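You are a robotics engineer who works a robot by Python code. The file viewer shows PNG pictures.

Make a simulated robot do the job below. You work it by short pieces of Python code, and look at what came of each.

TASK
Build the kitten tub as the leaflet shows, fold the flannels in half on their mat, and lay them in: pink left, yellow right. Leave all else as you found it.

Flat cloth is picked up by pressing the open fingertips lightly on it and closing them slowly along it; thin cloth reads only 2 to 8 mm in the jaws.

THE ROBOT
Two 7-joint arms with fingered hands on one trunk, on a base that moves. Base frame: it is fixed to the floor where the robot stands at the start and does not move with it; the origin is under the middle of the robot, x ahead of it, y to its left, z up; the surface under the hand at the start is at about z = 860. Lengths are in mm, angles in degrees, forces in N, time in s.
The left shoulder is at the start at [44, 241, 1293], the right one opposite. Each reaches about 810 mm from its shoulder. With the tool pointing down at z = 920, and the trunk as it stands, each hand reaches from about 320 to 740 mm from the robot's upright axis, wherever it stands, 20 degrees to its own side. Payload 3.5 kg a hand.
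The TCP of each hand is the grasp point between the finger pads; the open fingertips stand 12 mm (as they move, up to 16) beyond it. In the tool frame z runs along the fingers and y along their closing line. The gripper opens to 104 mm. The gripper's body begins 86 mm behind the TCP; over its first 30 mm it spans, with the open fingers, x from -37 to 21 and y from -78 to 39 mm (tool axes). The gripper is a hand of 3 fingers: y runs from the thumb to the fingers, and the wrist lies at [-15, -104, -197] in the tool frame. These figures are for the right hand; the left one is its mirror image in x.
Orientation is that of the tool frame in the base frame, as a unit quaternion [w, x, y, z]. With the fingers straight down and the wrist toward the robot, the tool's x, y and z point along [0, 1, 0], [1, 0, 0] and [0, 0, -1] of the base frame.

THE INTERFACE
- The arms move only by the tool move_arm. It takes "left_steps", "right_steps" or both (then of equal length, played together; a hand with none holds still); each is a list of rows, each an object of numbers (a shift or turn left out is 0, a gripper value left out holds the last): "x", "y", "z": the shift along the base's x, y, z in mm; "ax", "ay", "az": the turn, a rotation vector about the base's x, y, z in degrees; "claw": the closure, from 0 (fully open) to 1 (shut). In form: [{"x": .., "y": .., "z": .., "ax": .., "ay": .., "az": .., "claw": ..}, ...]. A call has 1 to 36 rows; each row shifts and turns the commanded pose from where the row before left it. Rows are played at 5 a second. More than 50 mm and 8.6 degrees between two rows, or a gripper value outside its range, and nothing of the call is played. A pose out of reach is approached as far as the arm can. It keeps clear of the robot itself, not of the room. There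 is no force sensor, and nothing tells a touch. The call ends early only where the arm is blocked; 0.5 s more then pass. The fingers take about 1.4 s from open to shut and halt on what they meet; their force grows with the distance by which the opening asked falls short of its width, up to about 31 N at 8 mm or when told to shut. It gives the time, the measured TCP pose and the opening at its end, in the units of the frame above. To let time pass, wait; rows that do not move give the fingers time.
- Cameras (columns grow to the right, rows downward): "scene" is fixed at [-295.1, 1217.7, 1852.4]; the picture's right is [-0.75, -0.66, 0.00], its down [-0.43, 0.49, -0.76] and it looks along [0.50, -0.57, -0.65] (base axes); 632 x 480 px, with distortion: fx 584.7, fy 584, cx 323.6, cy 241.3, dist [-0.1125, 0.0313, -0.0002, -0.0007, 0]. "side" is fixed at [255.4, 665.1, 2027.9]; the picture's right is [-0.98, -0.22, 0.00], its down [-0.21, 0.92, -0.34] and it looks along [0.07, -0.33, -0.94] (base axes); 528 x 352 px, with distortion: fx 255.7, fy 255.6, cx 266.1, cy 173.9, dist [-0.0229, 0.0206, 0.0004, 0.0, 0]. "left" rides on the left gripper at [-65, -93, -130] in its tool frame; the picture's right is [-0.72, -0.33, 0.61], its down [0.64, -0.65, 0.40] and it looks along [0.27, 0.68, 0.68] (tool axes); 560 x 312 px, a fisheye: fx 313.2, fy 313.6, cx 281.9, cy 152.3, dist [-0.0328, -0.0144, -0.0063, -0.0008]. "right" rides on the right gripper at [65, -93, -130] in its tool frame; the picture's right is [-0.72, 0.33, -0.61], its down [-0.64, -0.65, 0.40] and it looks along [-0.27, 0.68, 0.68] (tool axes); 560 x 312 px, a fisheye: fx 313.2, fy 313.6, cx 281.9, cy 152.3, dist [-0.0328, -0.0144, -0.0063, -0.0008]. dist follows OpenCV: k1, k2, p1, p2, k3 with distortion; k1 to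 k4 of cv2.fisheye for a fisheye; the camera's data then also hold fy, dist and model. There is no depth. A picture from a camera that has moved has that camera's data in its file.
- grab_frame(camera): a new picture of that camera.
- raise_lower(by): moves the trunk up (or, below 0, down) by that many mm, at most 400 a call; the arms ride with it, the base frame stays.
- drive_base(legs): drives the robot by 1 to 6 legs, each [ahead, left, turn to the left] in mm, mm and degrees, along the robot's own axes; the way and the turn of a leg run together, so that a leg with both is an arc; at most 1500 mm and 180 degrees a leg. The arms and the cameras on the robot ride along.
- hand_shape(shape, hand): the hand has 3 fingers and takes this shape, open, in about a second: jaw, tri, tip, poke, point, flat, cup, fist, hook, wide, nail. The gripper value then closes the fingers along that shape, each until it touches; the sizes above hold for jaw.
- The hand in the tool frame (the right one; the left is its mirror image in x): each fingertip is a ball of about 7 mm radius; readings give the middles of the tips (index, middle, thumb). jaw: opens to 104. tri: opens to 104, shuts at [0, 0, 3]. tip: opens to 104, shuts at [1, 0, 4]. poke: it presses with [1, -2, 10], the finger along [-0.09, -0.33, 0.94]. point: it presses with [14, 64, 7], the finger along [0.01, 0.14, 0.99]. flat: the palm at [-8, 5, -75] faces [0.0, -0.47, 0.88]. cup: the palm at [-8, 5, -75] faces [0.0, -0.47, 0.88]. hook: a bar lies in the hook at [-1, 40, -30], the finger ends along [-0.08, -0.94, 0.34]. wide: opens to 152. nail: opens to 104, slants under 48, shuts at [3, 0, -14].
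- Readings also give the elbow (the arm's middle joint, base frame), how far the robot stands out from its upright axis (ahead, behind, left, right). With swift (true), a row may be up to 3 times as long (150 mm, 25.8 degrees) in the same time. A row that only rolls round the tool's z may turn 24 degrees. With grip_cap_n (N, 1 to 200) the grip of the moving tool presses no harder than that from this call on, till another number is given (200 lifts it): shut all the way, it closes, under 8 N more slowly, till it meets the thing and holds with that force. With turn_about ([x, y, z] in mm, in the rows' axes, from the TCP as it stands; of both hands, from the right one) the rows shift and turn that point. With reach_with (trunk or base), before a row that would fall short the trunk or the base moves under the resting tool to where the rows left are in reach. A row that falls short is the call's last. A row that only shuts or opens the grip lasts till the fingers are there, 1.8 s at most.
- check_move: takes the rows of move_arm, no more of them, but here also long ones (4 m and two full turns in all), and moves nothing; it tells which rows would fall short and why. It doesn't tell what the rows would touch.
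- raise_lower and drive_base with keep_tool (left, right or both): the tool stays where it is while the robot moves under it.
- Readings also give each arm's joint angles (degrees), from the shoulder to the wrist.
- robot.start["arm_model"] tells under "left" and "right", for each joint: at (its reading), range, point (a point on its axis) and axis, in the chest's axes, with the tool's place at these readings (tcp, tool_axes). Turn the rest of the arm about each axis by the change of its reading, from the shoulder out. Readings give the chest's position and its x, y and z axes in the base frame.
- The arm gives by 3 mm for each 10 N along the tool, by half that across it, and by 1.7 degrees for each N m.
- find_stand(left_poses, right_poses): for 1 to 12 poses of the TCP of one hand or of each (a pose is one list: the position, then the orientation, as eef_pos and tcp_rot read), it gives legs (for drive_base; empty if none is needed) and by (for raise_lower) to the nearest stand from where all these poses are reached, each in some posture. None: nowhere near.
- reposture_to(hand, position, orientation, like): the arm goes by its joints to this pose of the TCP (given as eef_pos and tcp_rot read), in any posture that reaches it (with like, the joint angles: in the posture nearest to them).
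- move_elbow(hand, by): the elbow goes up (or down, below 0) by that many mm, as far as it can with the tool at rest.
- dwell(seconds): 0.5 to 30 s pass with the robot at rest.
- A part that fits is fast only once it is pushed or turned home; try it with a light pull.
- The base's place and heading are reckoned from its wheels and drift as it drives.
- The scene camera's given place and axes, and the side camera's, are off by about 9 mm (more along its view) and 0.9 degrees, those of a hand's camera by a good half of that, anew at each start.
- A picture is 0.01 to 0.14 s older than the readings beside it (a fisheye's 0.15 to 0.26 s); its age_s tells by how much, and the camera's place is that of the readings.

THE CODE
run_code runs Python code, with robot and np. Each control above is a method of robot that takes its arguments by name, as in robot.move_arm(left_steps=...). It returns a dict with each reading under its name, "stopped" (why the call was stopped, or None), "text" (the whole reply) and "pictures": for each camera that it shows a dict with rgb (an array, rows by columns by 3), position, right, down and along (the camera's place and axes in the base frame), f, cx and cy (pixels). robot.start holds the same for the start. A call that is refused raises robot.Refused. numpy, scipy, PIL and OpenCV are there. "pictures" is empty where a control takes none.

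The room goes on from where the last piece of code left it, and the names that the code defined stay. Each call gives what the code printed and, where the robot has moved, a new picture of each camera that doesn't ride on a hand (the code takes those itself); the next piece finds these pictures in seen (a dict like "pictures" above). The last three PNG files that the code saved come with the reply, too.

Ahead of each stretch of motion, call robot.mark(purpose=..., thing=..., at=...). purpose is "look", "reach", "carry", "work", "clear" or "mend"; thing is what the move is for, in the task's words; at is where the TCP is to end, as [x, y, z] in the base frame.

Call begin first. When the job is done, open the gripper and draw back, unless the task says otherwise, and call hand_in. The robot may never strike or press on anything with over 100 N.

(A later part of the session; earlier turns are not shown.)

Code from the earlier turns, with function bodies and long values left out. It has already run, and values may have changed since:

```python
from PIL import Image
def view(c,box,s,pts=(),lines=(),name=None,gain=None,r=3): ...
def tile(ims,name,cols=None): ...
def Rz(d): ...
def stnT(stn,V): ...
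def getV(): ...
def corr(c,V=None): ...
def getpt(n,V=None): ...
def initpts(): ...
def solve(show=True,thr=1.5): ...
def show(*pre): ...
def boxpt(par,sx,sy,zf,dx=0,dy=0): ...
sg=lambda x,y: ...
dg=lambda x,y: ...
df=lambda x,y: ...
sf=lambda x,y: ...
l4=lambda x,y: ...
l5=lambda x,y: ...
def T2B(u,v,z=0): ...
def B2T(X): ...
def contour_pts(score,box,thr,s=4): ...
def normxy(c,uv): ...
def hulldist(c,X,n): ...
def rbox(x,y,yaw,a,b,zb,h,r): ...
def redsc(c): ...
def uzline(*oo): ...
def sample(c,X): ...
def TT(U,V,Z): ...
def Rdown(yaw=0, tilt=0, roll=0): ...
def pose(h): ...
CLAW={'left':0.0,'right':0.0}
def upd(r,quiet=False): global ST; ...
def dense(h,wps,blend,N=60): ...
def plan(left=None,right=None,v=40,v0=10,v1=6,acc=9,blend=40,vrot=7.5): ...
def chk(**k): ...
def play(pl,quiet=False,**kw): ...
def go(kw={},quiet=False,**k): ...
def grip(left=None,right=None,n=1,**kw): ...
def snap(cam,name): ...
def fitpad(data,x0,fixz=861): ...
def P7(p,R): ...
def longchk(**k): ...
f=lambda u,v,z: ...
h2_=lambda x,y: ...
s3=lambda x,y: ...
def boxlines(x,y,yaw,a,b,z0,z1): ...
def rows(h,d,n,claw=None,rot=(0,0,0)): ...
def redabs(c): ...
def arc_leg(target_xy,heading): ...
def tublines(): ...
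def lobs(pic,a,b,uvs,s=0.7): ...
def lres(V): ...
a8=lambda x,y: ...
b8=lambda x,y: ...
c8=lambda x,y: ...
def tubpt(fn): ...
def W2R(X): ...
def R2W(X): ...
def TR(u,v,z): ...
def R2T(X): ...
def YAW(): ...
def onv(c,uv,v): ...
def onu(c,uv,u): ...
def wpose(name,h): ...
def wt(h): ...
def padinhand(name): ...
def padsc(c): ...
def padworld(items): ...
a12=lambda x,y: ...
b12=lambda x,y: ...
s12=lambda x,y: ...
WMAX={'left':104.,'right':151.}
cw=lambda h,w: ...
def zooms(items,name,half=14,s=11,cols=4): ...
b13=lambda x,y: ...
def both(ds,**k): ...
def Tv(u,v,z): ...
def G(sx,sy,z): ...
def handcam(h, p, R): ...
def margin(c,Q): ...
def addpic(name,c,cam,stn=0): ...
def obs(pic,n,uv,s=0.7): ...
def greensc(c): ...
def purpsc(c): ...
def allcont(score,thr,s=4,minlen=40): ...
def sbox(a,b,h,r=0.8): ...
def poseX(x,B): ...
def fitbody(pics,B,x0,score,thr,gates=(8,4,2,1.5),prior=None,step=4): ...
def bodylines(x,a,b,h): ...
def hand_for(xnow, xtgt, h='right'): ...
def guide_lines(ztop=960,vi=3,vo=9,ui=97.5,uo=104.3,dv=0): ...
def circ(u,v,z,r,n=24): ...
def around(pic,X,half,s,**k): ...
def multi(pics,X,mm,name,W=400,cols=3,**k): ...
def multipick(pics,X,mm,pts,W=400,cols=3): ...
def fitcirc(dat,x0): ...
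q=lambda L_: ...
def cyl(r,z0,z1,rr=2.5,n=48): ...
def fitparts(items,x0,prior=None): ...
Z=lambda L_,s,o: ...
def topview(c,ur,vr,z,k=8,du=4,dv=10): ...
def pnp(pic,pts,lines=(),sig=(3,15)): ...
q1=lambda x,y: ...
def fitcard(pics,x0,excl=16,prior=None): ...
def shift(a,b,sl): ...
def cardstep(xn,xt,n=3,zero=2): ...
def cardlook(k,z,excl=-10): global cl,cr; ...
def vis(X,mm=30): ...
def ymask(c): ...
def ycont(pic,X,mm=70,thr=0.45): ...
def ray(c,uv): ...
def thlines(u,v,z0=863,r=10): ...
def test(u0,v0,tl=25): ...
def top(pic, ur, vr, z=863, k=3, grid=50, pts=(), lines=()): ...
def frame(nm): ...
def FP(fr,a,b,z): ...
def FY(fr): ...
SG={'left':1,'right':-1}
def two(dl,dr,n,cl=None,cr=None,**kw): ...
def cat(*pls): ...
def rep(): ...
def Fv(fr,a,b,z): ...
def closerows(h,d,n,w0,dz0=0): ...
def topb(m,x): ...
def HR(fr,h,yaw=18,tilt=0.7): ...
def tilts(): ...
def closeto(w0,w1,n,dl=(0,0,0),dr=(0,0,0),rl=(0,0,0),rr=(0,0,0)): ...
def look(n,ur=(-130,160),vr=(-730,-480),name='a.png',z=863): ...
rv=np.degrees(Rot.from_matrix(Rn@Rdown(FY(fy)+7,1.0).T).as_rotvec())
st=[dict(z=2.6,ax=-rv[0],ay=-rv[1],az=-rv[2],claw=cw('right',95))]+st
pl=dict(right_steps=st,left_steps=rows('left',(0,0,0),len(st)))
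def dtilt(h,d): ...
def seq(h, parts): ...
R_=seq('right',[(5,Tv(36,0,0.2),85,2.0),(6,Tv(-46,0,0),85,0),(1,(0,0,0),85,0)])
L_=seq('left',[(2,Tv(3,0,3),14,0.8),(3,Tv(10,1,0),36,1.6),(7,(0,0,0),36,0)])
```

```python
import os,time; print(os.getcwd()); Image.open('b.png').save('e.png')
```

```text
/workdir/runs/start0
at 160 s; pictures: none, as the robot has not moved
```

View /workdir/runs/start0/e.png

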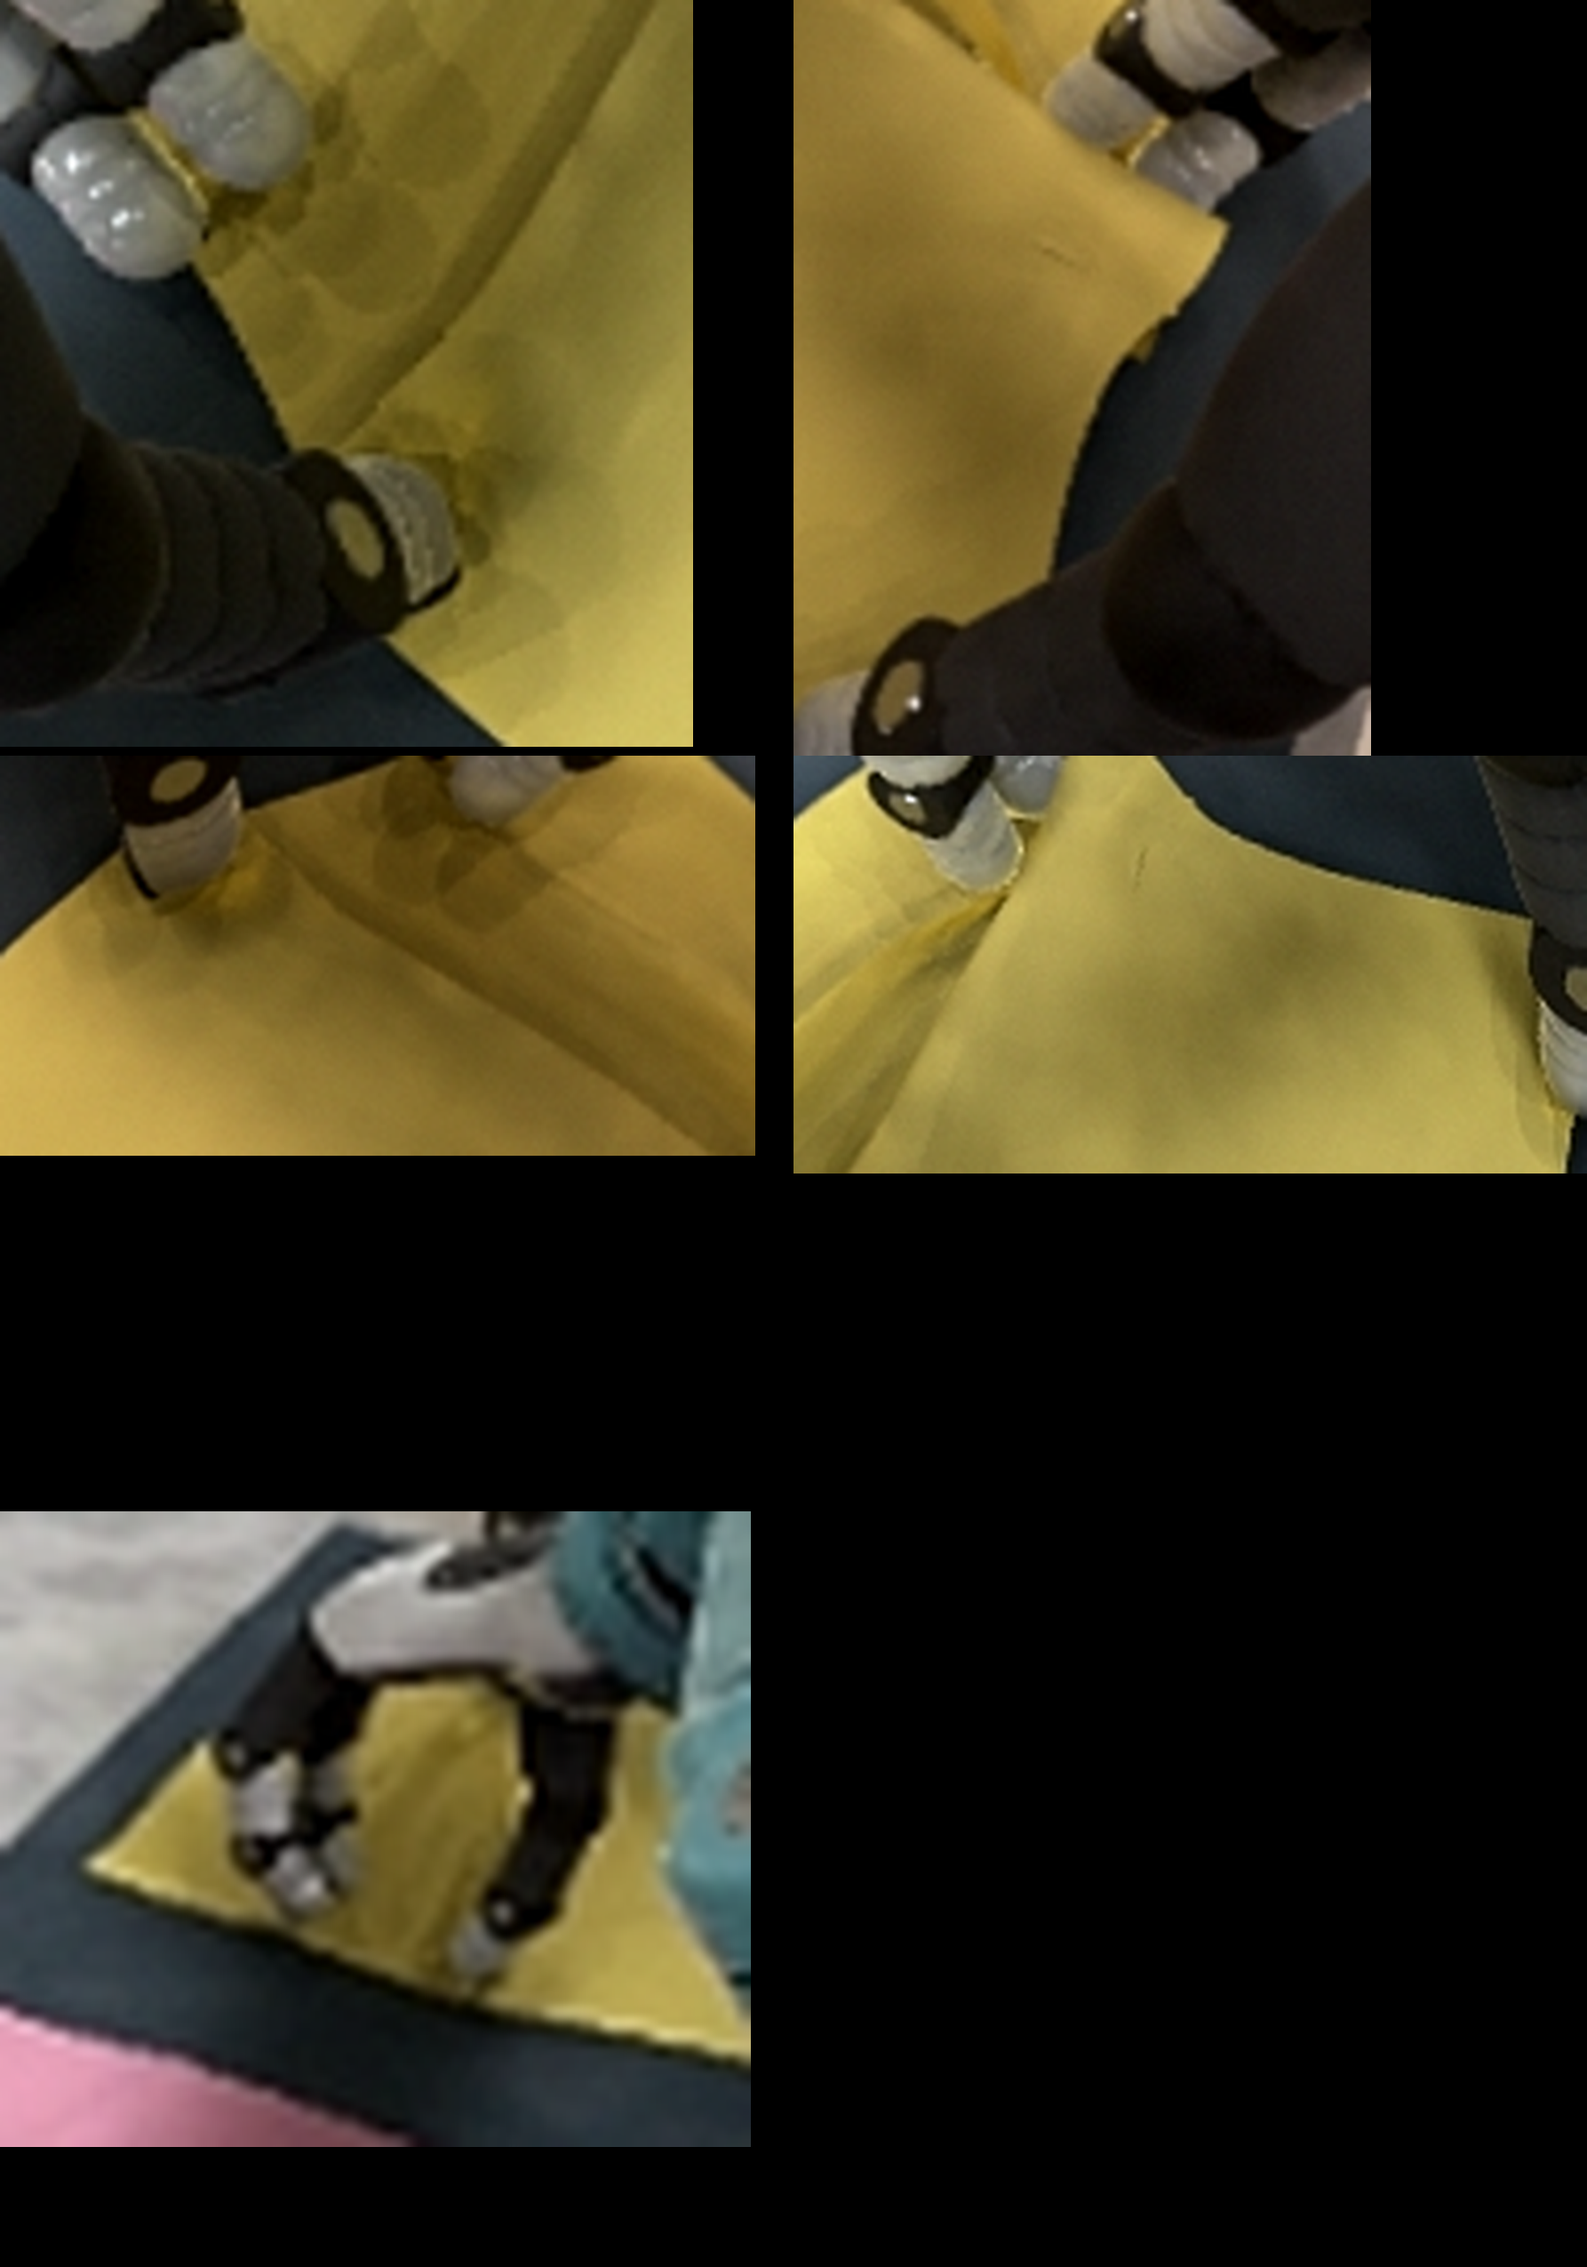

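```python
robot.mark(purpose="work",thing="yellow flannel",at=TR(32,-678,876).tolist())
R_=seq('right',[(1,Tv(4,0,12),80,0),(4,Tv(34.5,0,4),30,0),(2,Tv(0,0,-14),30,0),(2,Tv(0,0,-4.6),30,0),(1,(0,0,0),30,0)])
L_=seq('left',[(1,Tv(0,0,2),40,0),(4,Tv(-7.6,0,0),47,0),(2,Tv(0,0,-2),47,0),(2,Tv(0,0,-3.9),47,0),(1,(0,0,0),47,0)])
play(dict(left_steps=L_,right_steps=R_),quiet=True); rep(); tilts()
look(66,name='f.png')
```

```text
left [  17.8 -529.3  876.7] w 46.9 tips z [874.1 874.7 871.8] [[-6.0, 32.0, 4.3], [10.6, 31.5, 3.6], [0.7, -31.6, 3.2]]
right [  43.6 -676.   877.1] w 28.8 tips z [874.5 873.6 872.6] [[6.0, 21.9, 3.8], [-10.4, 21.0, 4.6], [0.0, -21.9, 3.3]]
[('left', 3.0), ('right', 3.05)]
at 162 s; pictures: scene, side, f.png
```

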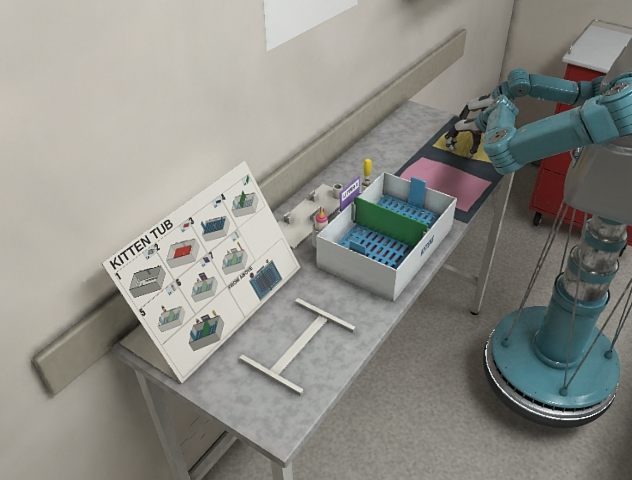

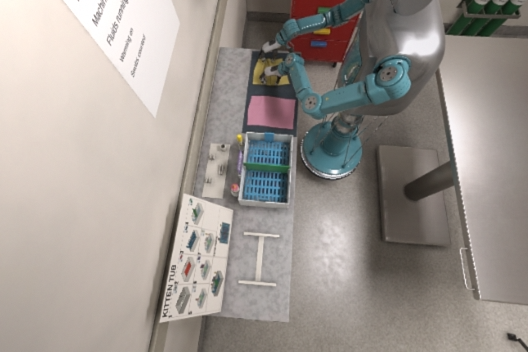

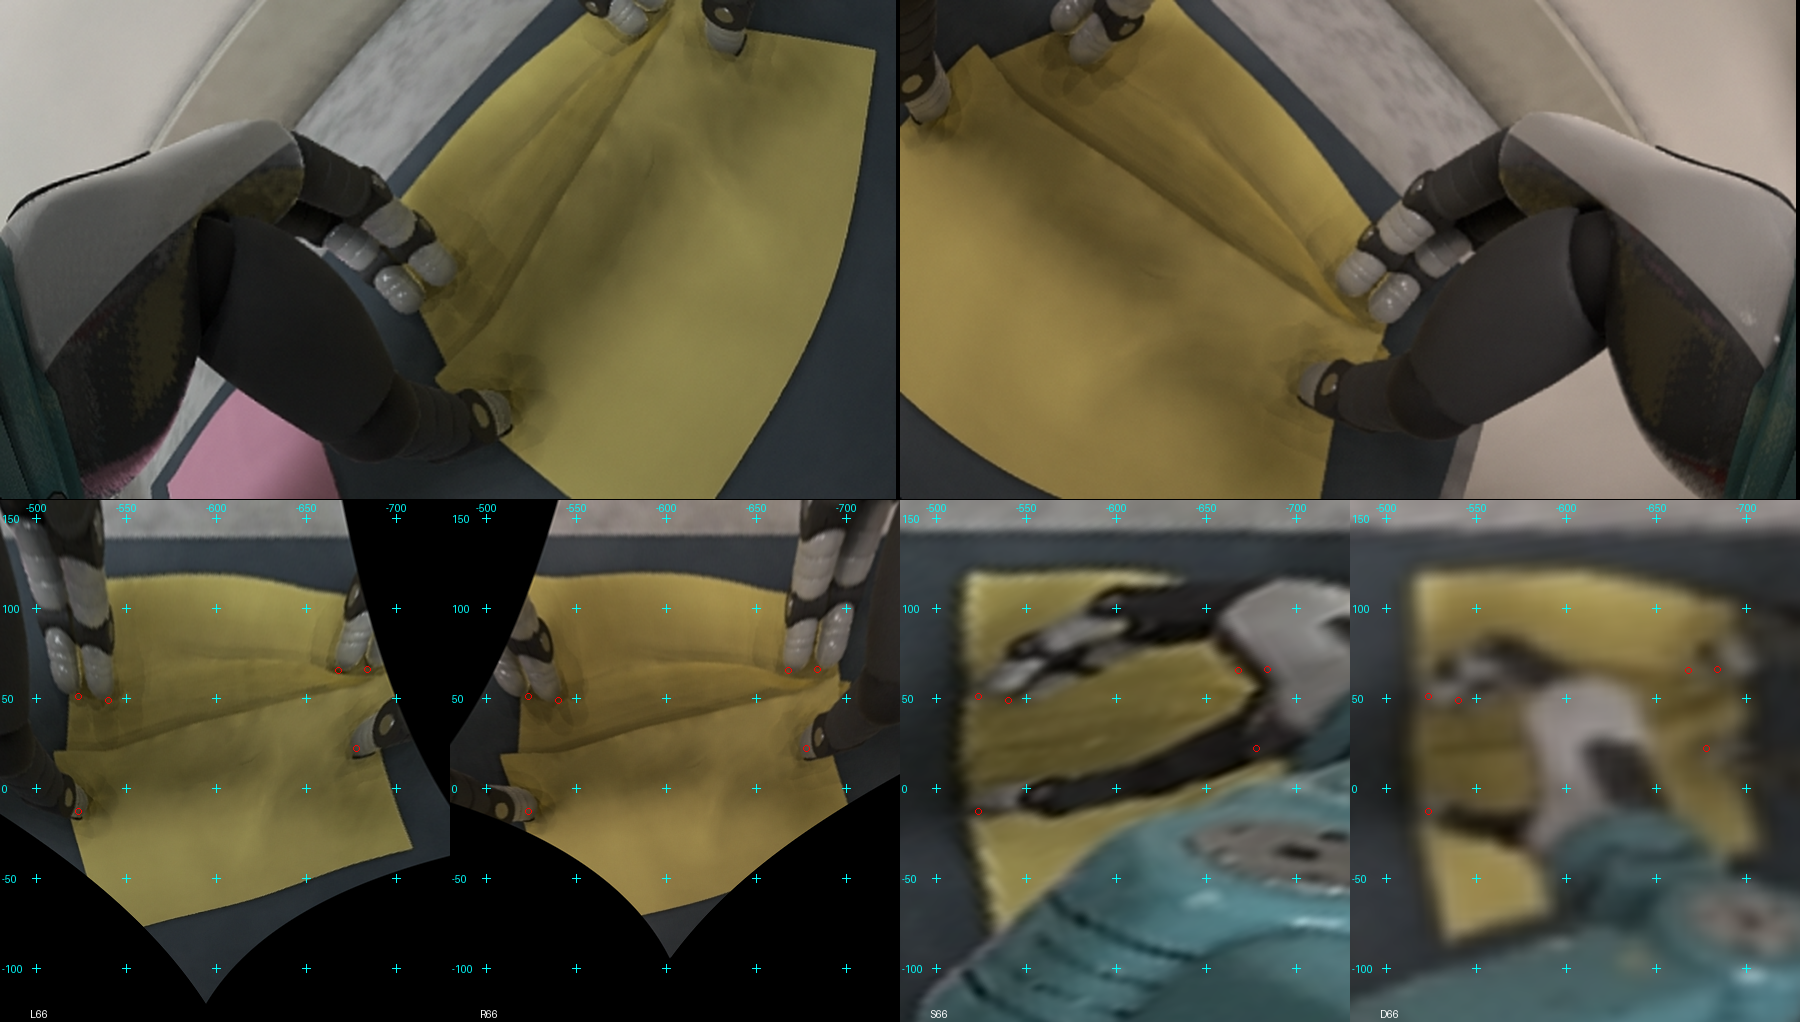

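```python
robot.mark(purpose="mend",thing="yellow flannel",at=TR(-29,-676,876).tolist())
R_=seq('right',[(1,Tv(0,0,4),40,0),(3,Tv(9.5,-1,0),92,0),(2,Tv(0,0,-3.8),92,0),(9,Tv(-82,4,0),92,0),(1,(0,0,0),92,0)])
L_=seq('left',[(4,Tv(22.5,-3,0.8),92,0),(2,(0,0,0),92,0),(3,(0,0,0),92,0),(6,Tv(-40,3,0),92,0),(1,(0,0,0),92,0)])
play(dict(left_steps=L_,right_steps=R_),quiet=True); rep(); tilts()
look(67,name='g.png')
```

```text
left [   2.3 -530.6  875.8] w 91.1 tips z [875.3 874.6 871.3] [[-5.6, 53.4, 3.3], [12.1, 52.6, 3.9], [-0.8, -55.0, 1.6]]
right [ -30.7 -671.9  875.7] w 94.9 tips z [875.4 873.9 870.5] [[6.3, 53.0, 2.9], [-11.1, 53.6, 4.4], [1.3, -56.6, 2.4]]
[('left', 3.0), ('right', 2.8)]
at 166 s; pictures: scene, side, g.png
```

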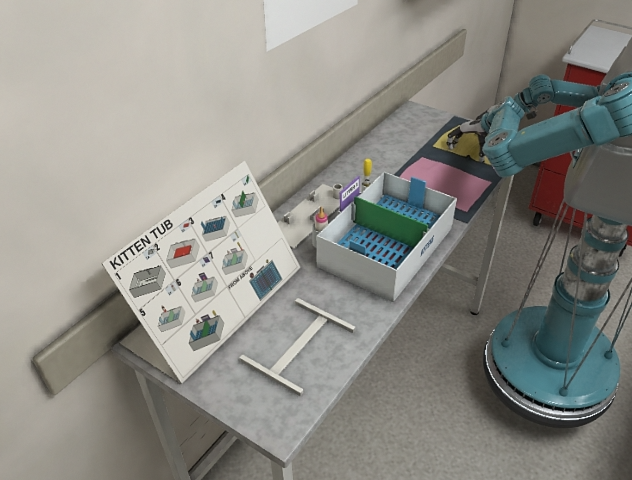

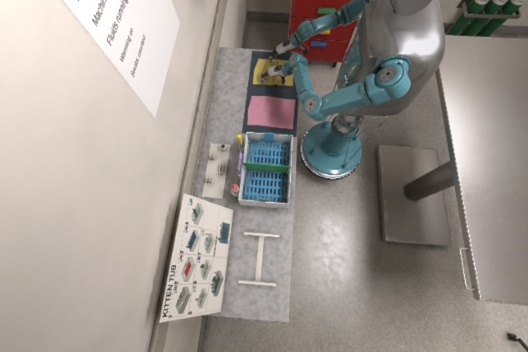

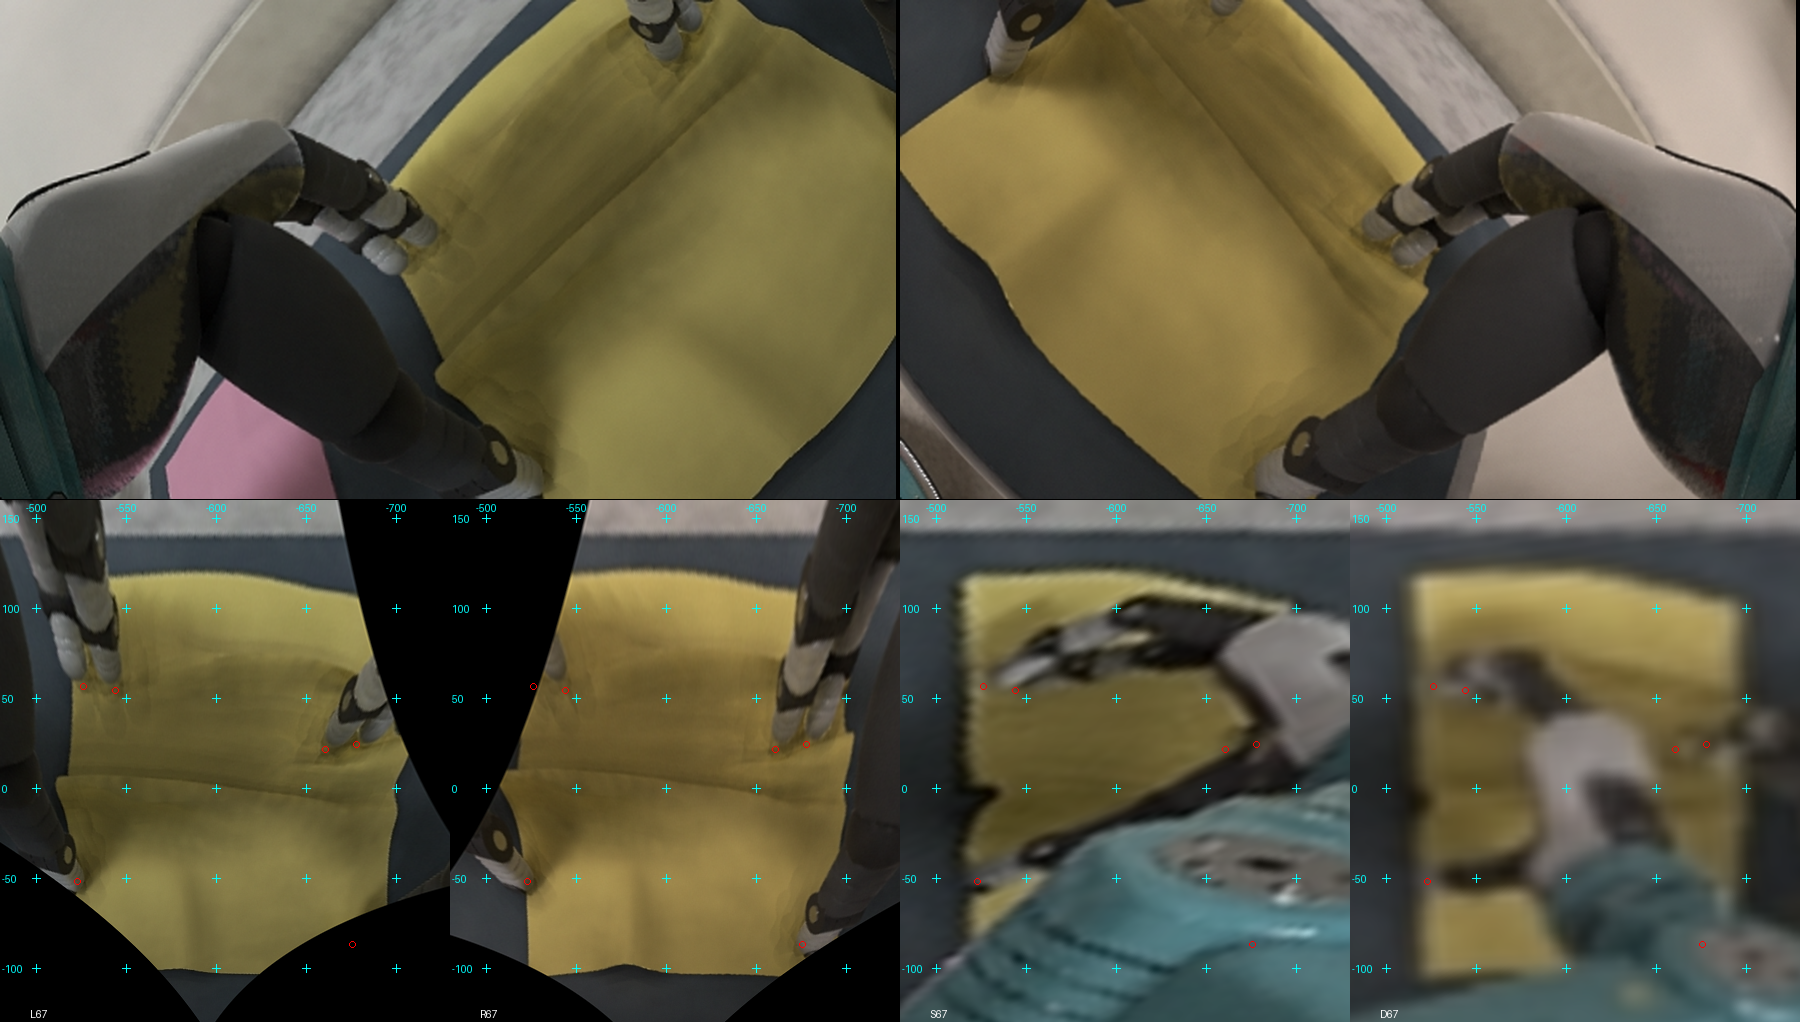

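```python
robot.mark(purpose="work",thing="yellow flannel",at=TR(13,-680,876).tolist())
R_=seq('right',[(1,Tv(2,0,12),92,0),(4,Tv(39,-8,2),42,-0.3),(2,Tv(0,0,-11),42,0),(2,Tv(0,0,-3.9),42,0),(1,(0,0,0),42,0)])
L_=seq('left',[(1,Tv(0,0,12),90,0),(4,Tv(8,-5,2),40,-0.5),(2,Tv(0,0,-11),40,0),(2,Tv(0,0,-3.9),40,0),(1,(0,0,0),40,0)])
play(dict(left_steps=L_,right_steps=R_),quiet=True); rep(); tilts()
look(68,name='h.png')
```

```text
left [  11.3 -534.6  876.1] w 38.8 tips z [873.6 872.8 871.9] [[-5.4, 26.9, 3.7], [10.2, 27.4, 4.4], [-0.2, -25.8, 3.1]]
right [  11.7 -681.3  876.4] w 38.1 tips z [874.6 873.6 873. ] [[5.8, 26.1, 3.2], [-10.8, 25.5, 4.1], [0.3, -25.8, 2.1]]
[('left', 2.43), ('right', 2.95)]
at 169 s; pictures: scene, side, h.png
```

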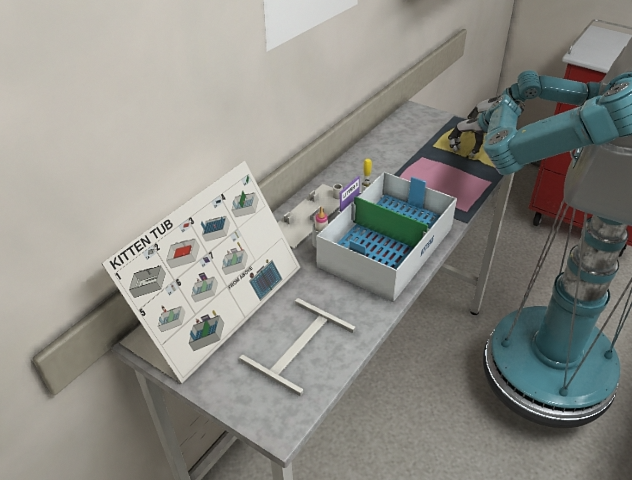

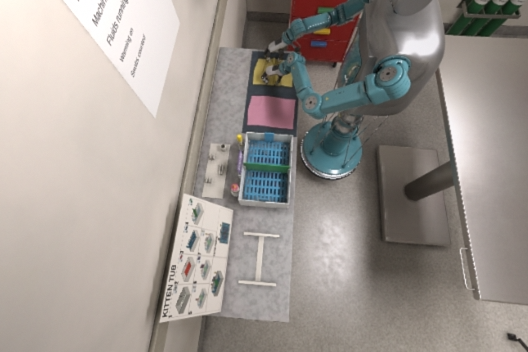

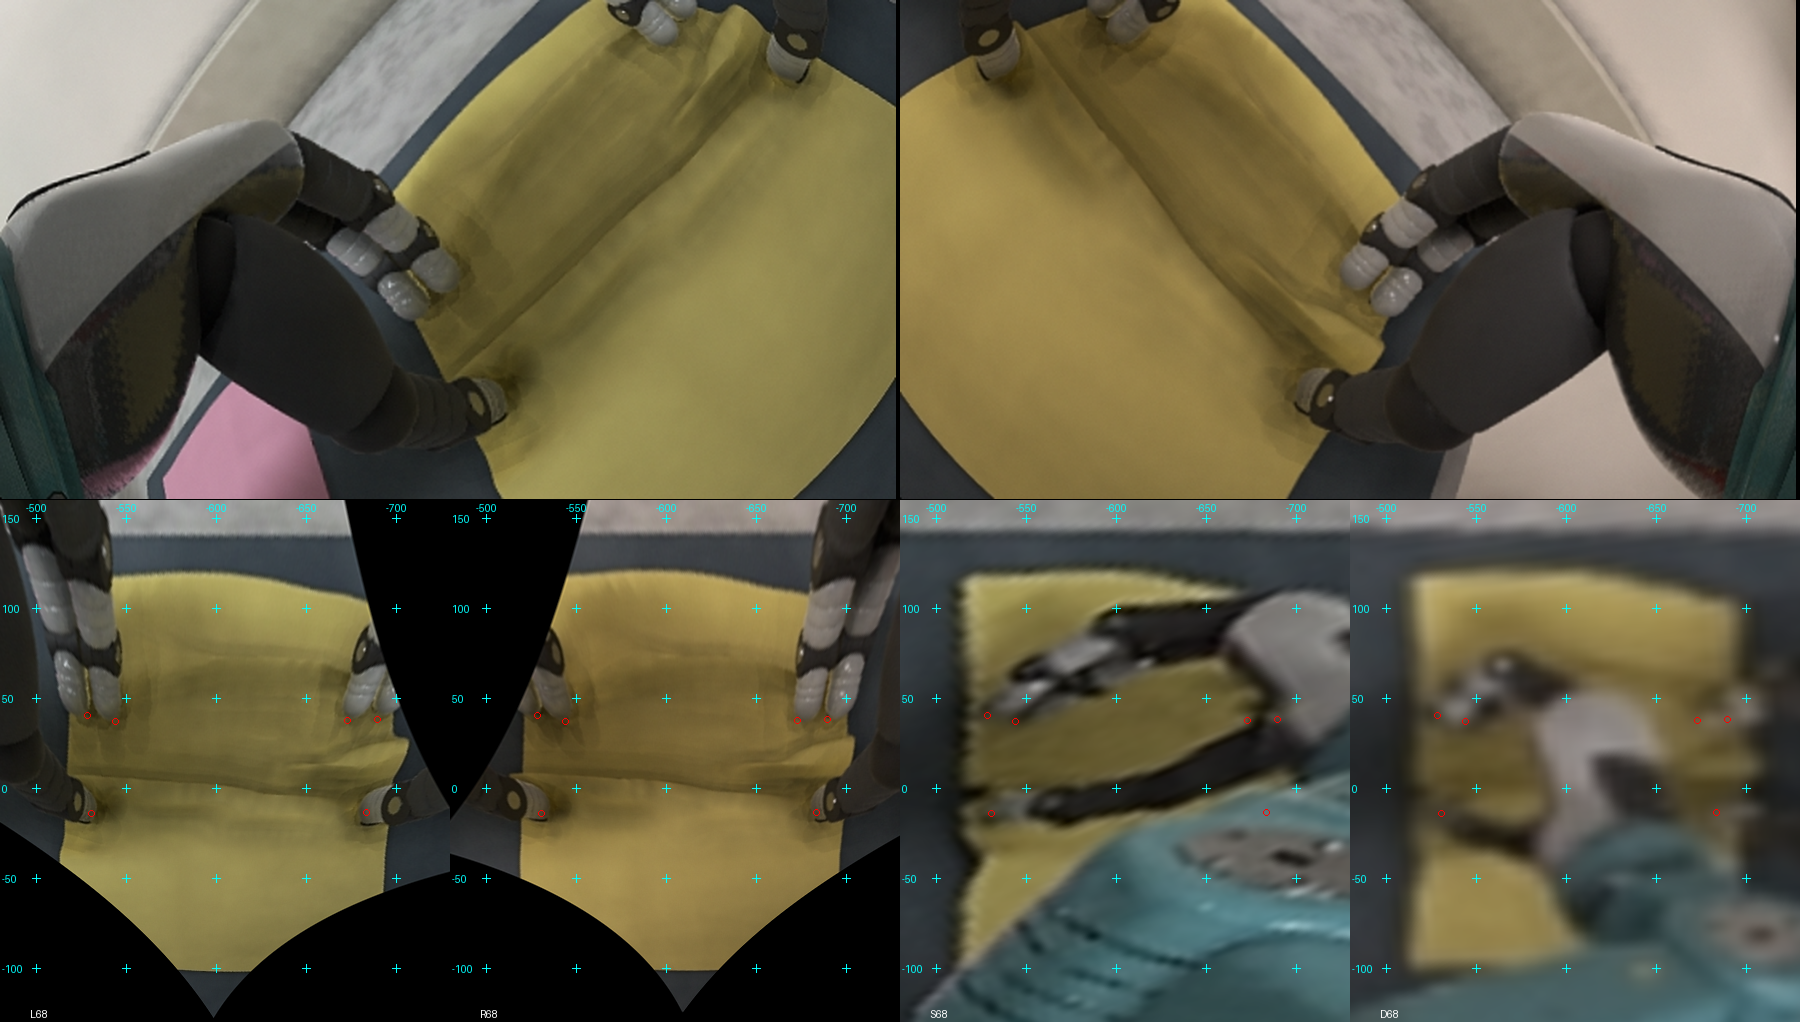

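```python
R_=seq('right',[(8,Tv(5,0,0),6,-1.0),(1,(0,0,0),0,0),(1,(0,0,0),0,0)])
L_=seq('left',[(8,Tv(14,0,0),6,-0.5),(1,(0,0,0),0,0),(1,(0,0,0),0,0)])
play(dict(left_steps=L_,right_steps=R_),quiet=True); rep(); tilts()
look(69,name='a.png')
```

```text
left [  23.2 -534.1  876.6] w 2.0 tips z [873.7 875.2 875. ] [[-7.1, 6.4, 3.2], [11.3, 3.5, 1.5], [0.1, -4.6, 1.4]]
right [  15. -680.  875.] w 3.0 tips z [870.8 873.4 875.1] [[5.7, 9.2, 4.5], [-9.7, 6.2, 1.8], [0.9, -1.7, -0.2]]
[('left', 2.43), ('right', 1.97)]
at 174 s; pictures: scene, side, a.png
```

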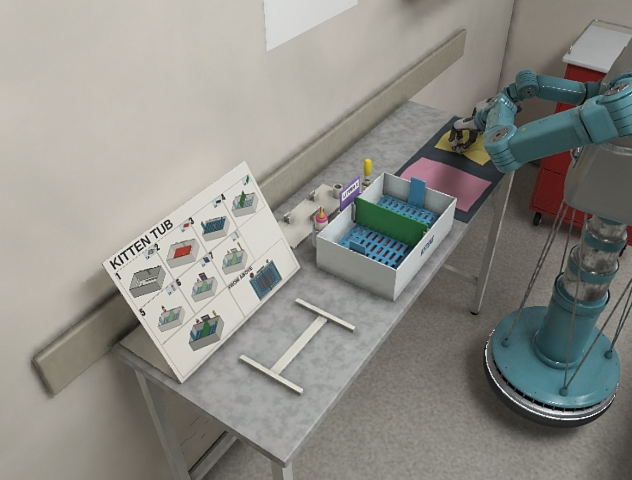

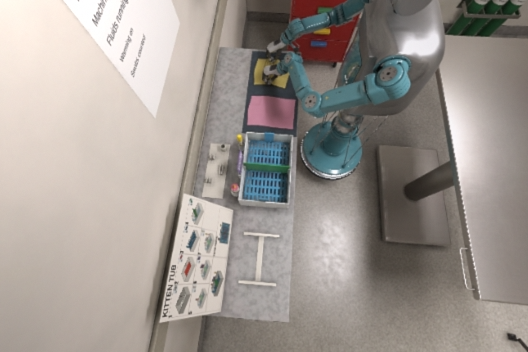

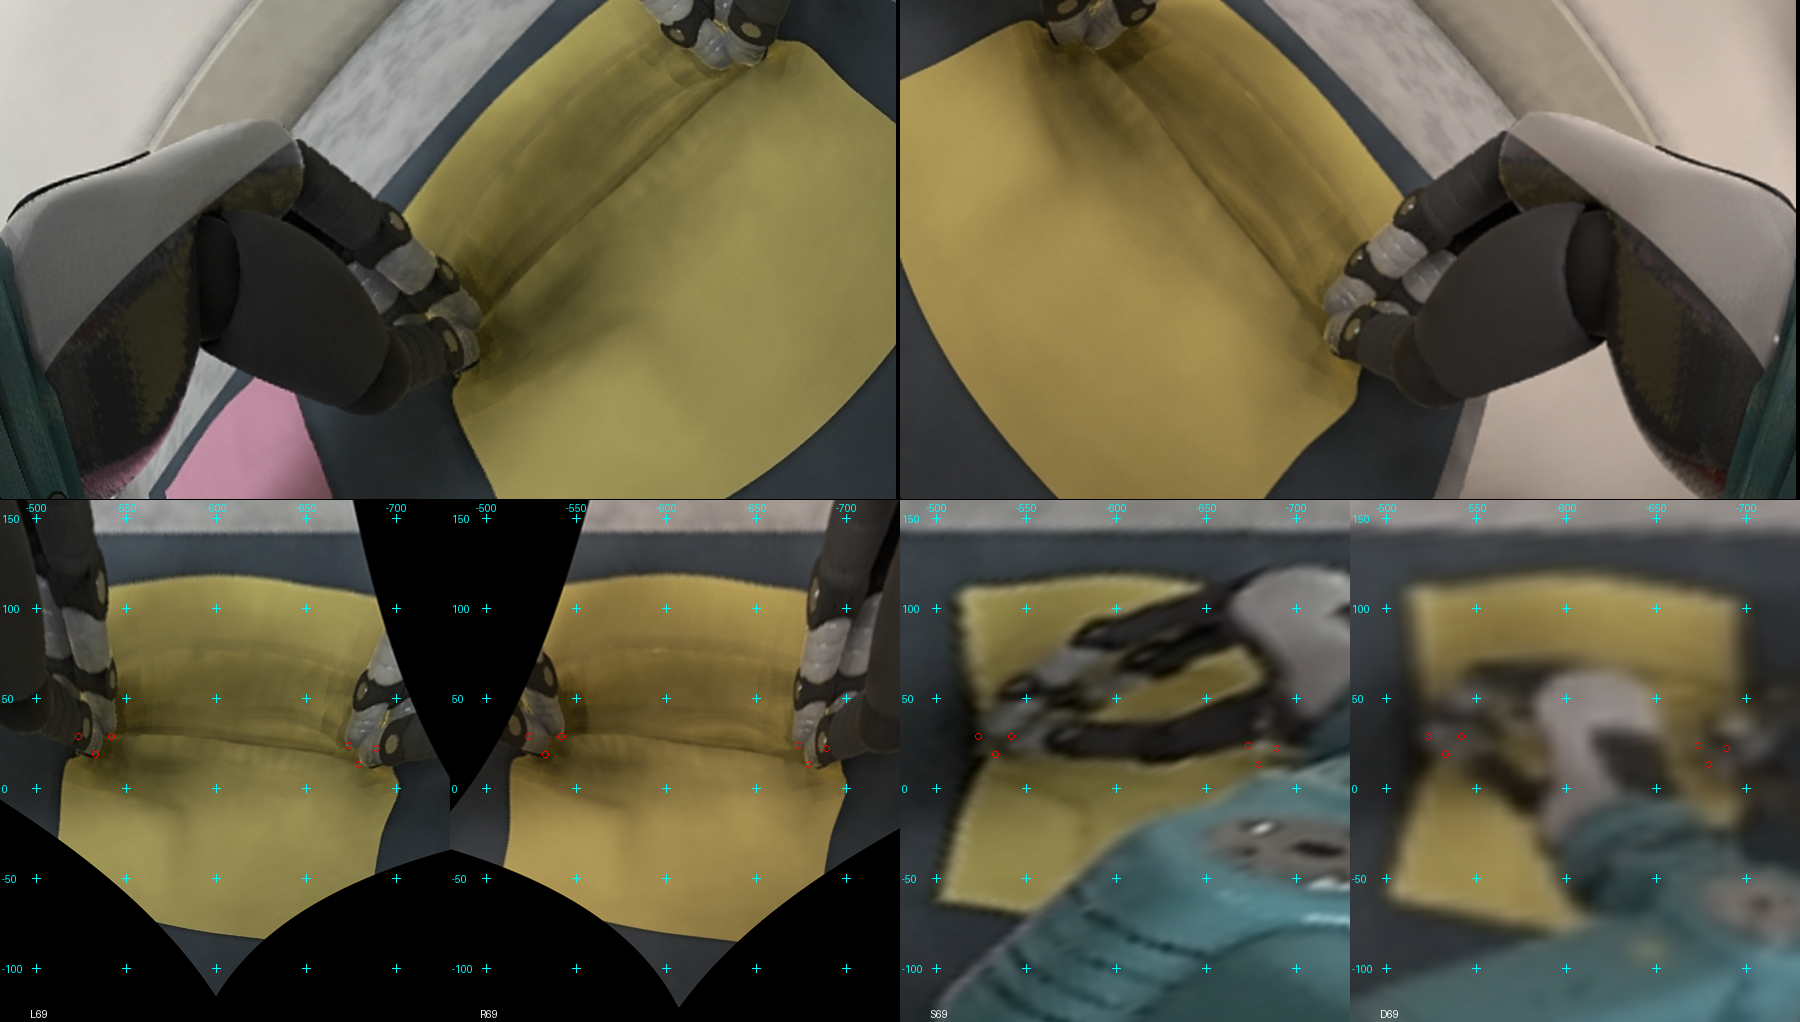

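```python
play(cat(two(Tv(-2,0,8),Tv(0,0,8),2),two(Tv(-4,0,27),Tv(0,0,27),3),two((0,0,0),(0,0,0),1)),quiet=True); rep(); tilts()
look(70,name='b.png')
```

```text
left [  17.5 -533.4  909.5] w 0.2 tips z [905.1 906.9 908. ] [[-7.0, 4.4, 4.6], [8.2, 3.2, 2.7], [-0.4, -3.2, 1.4]]
right [  16.6 -681.1  911. ] w 0.1 tips z [906.  910.4 911.6] [[7.4, 9.1, 5.3], [-11.9, 3.1, 0.7], [1.5, -0.4, -0.6]]
[('left', 2.35), ('right', 1.95)]
at 179 s; pictures: scene, side, b.png
```

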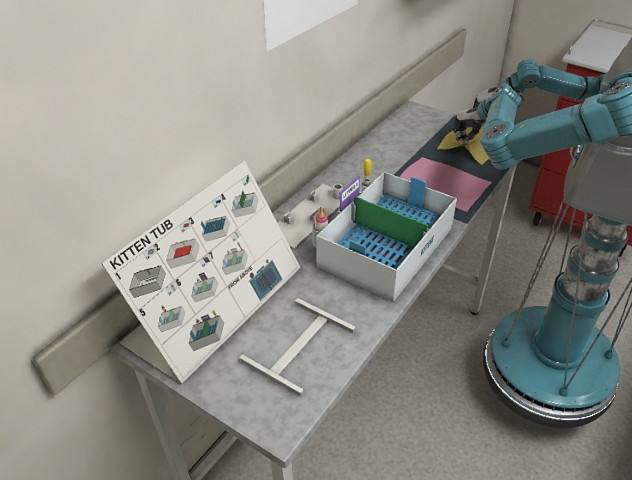

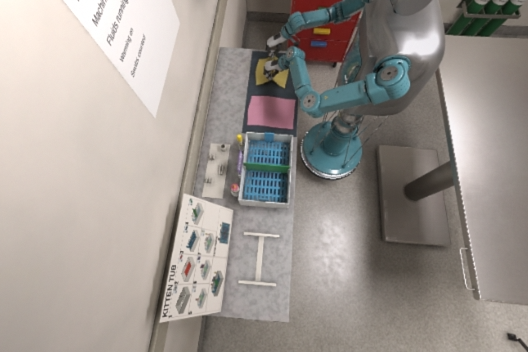

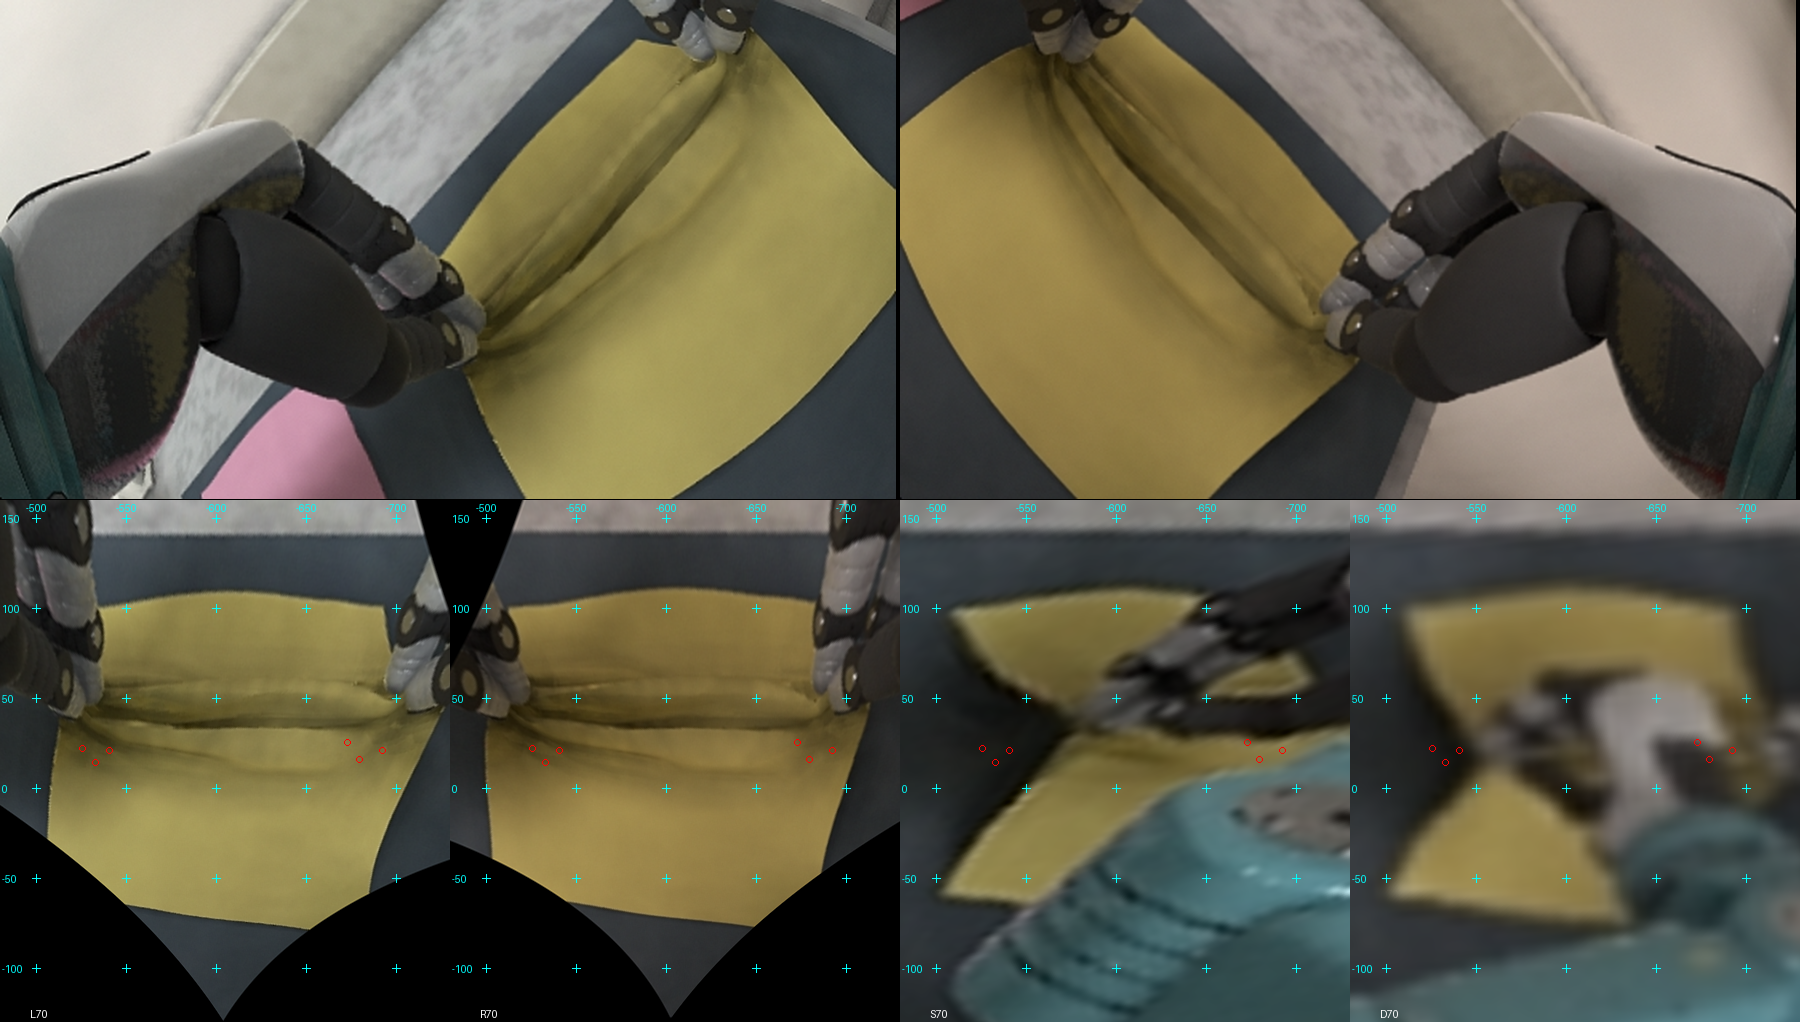

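```python
robot.mark(purpose="work",thing="yellow flannel",at=TR(68,-681,877).tolist())
mv={}
for h in SG:
    p,R=pose(h); q=R2T(p)
    mv[h]=[(TR(10,q[1],990),R,1.0),(TR(-68,q[1],1000),R,1.0)]
r=chk(**mv,v=20,v0=6,v1=4,acc=4,blend=45)
if 'every row' in r['text']:
    go(**mv,v=20,v0=6,v1=3,acc=4,blend=45,quiet=True); rep()
    cR=snap('right','R71'); cL=snap('left','L71'); cS=snap('scene','S71'); cD=snap('side','D71')
    tile([view(cL,(0,0,560,312),1.6),view(cR,(0,0,560,312),1.6),view(cS,(420,80,550,180),5),view(cD,(240,30,340,110),6)],'c.png',2)
```

```text
rows [11, 11]
every row is in reach
left fingertips at the last pose, as now bent (base frame): [[362.0, -267.0, 997.0], [360.0, -252.0, 998.0], [354.0, -260.0, 1000.0]]
right fingertips at the last pose, as now bent (base frame): [[387.0, -397.0, 994.0], [386.0, -417.0, 997.0], [379.0, -405.0, 999.0]]
left [ -68.7 -534.7  999.9] w 0.2 tips z [995.5 997.  998.4] [[-7.0, 4.4, 4.6], [7.6, 3.9, 3.0], [-0.4, -3.2, 1.4]]
right [ -69.2 -681.3  998.5] w 0.1 tips z [993.5 996.7 999.1] [[7.4, 9.1, 5.3], [-12.8, 3.6, 1.8], [1.5, -0.4, -0.6]]
at 184 s; pictures: scene, side, c.png
```

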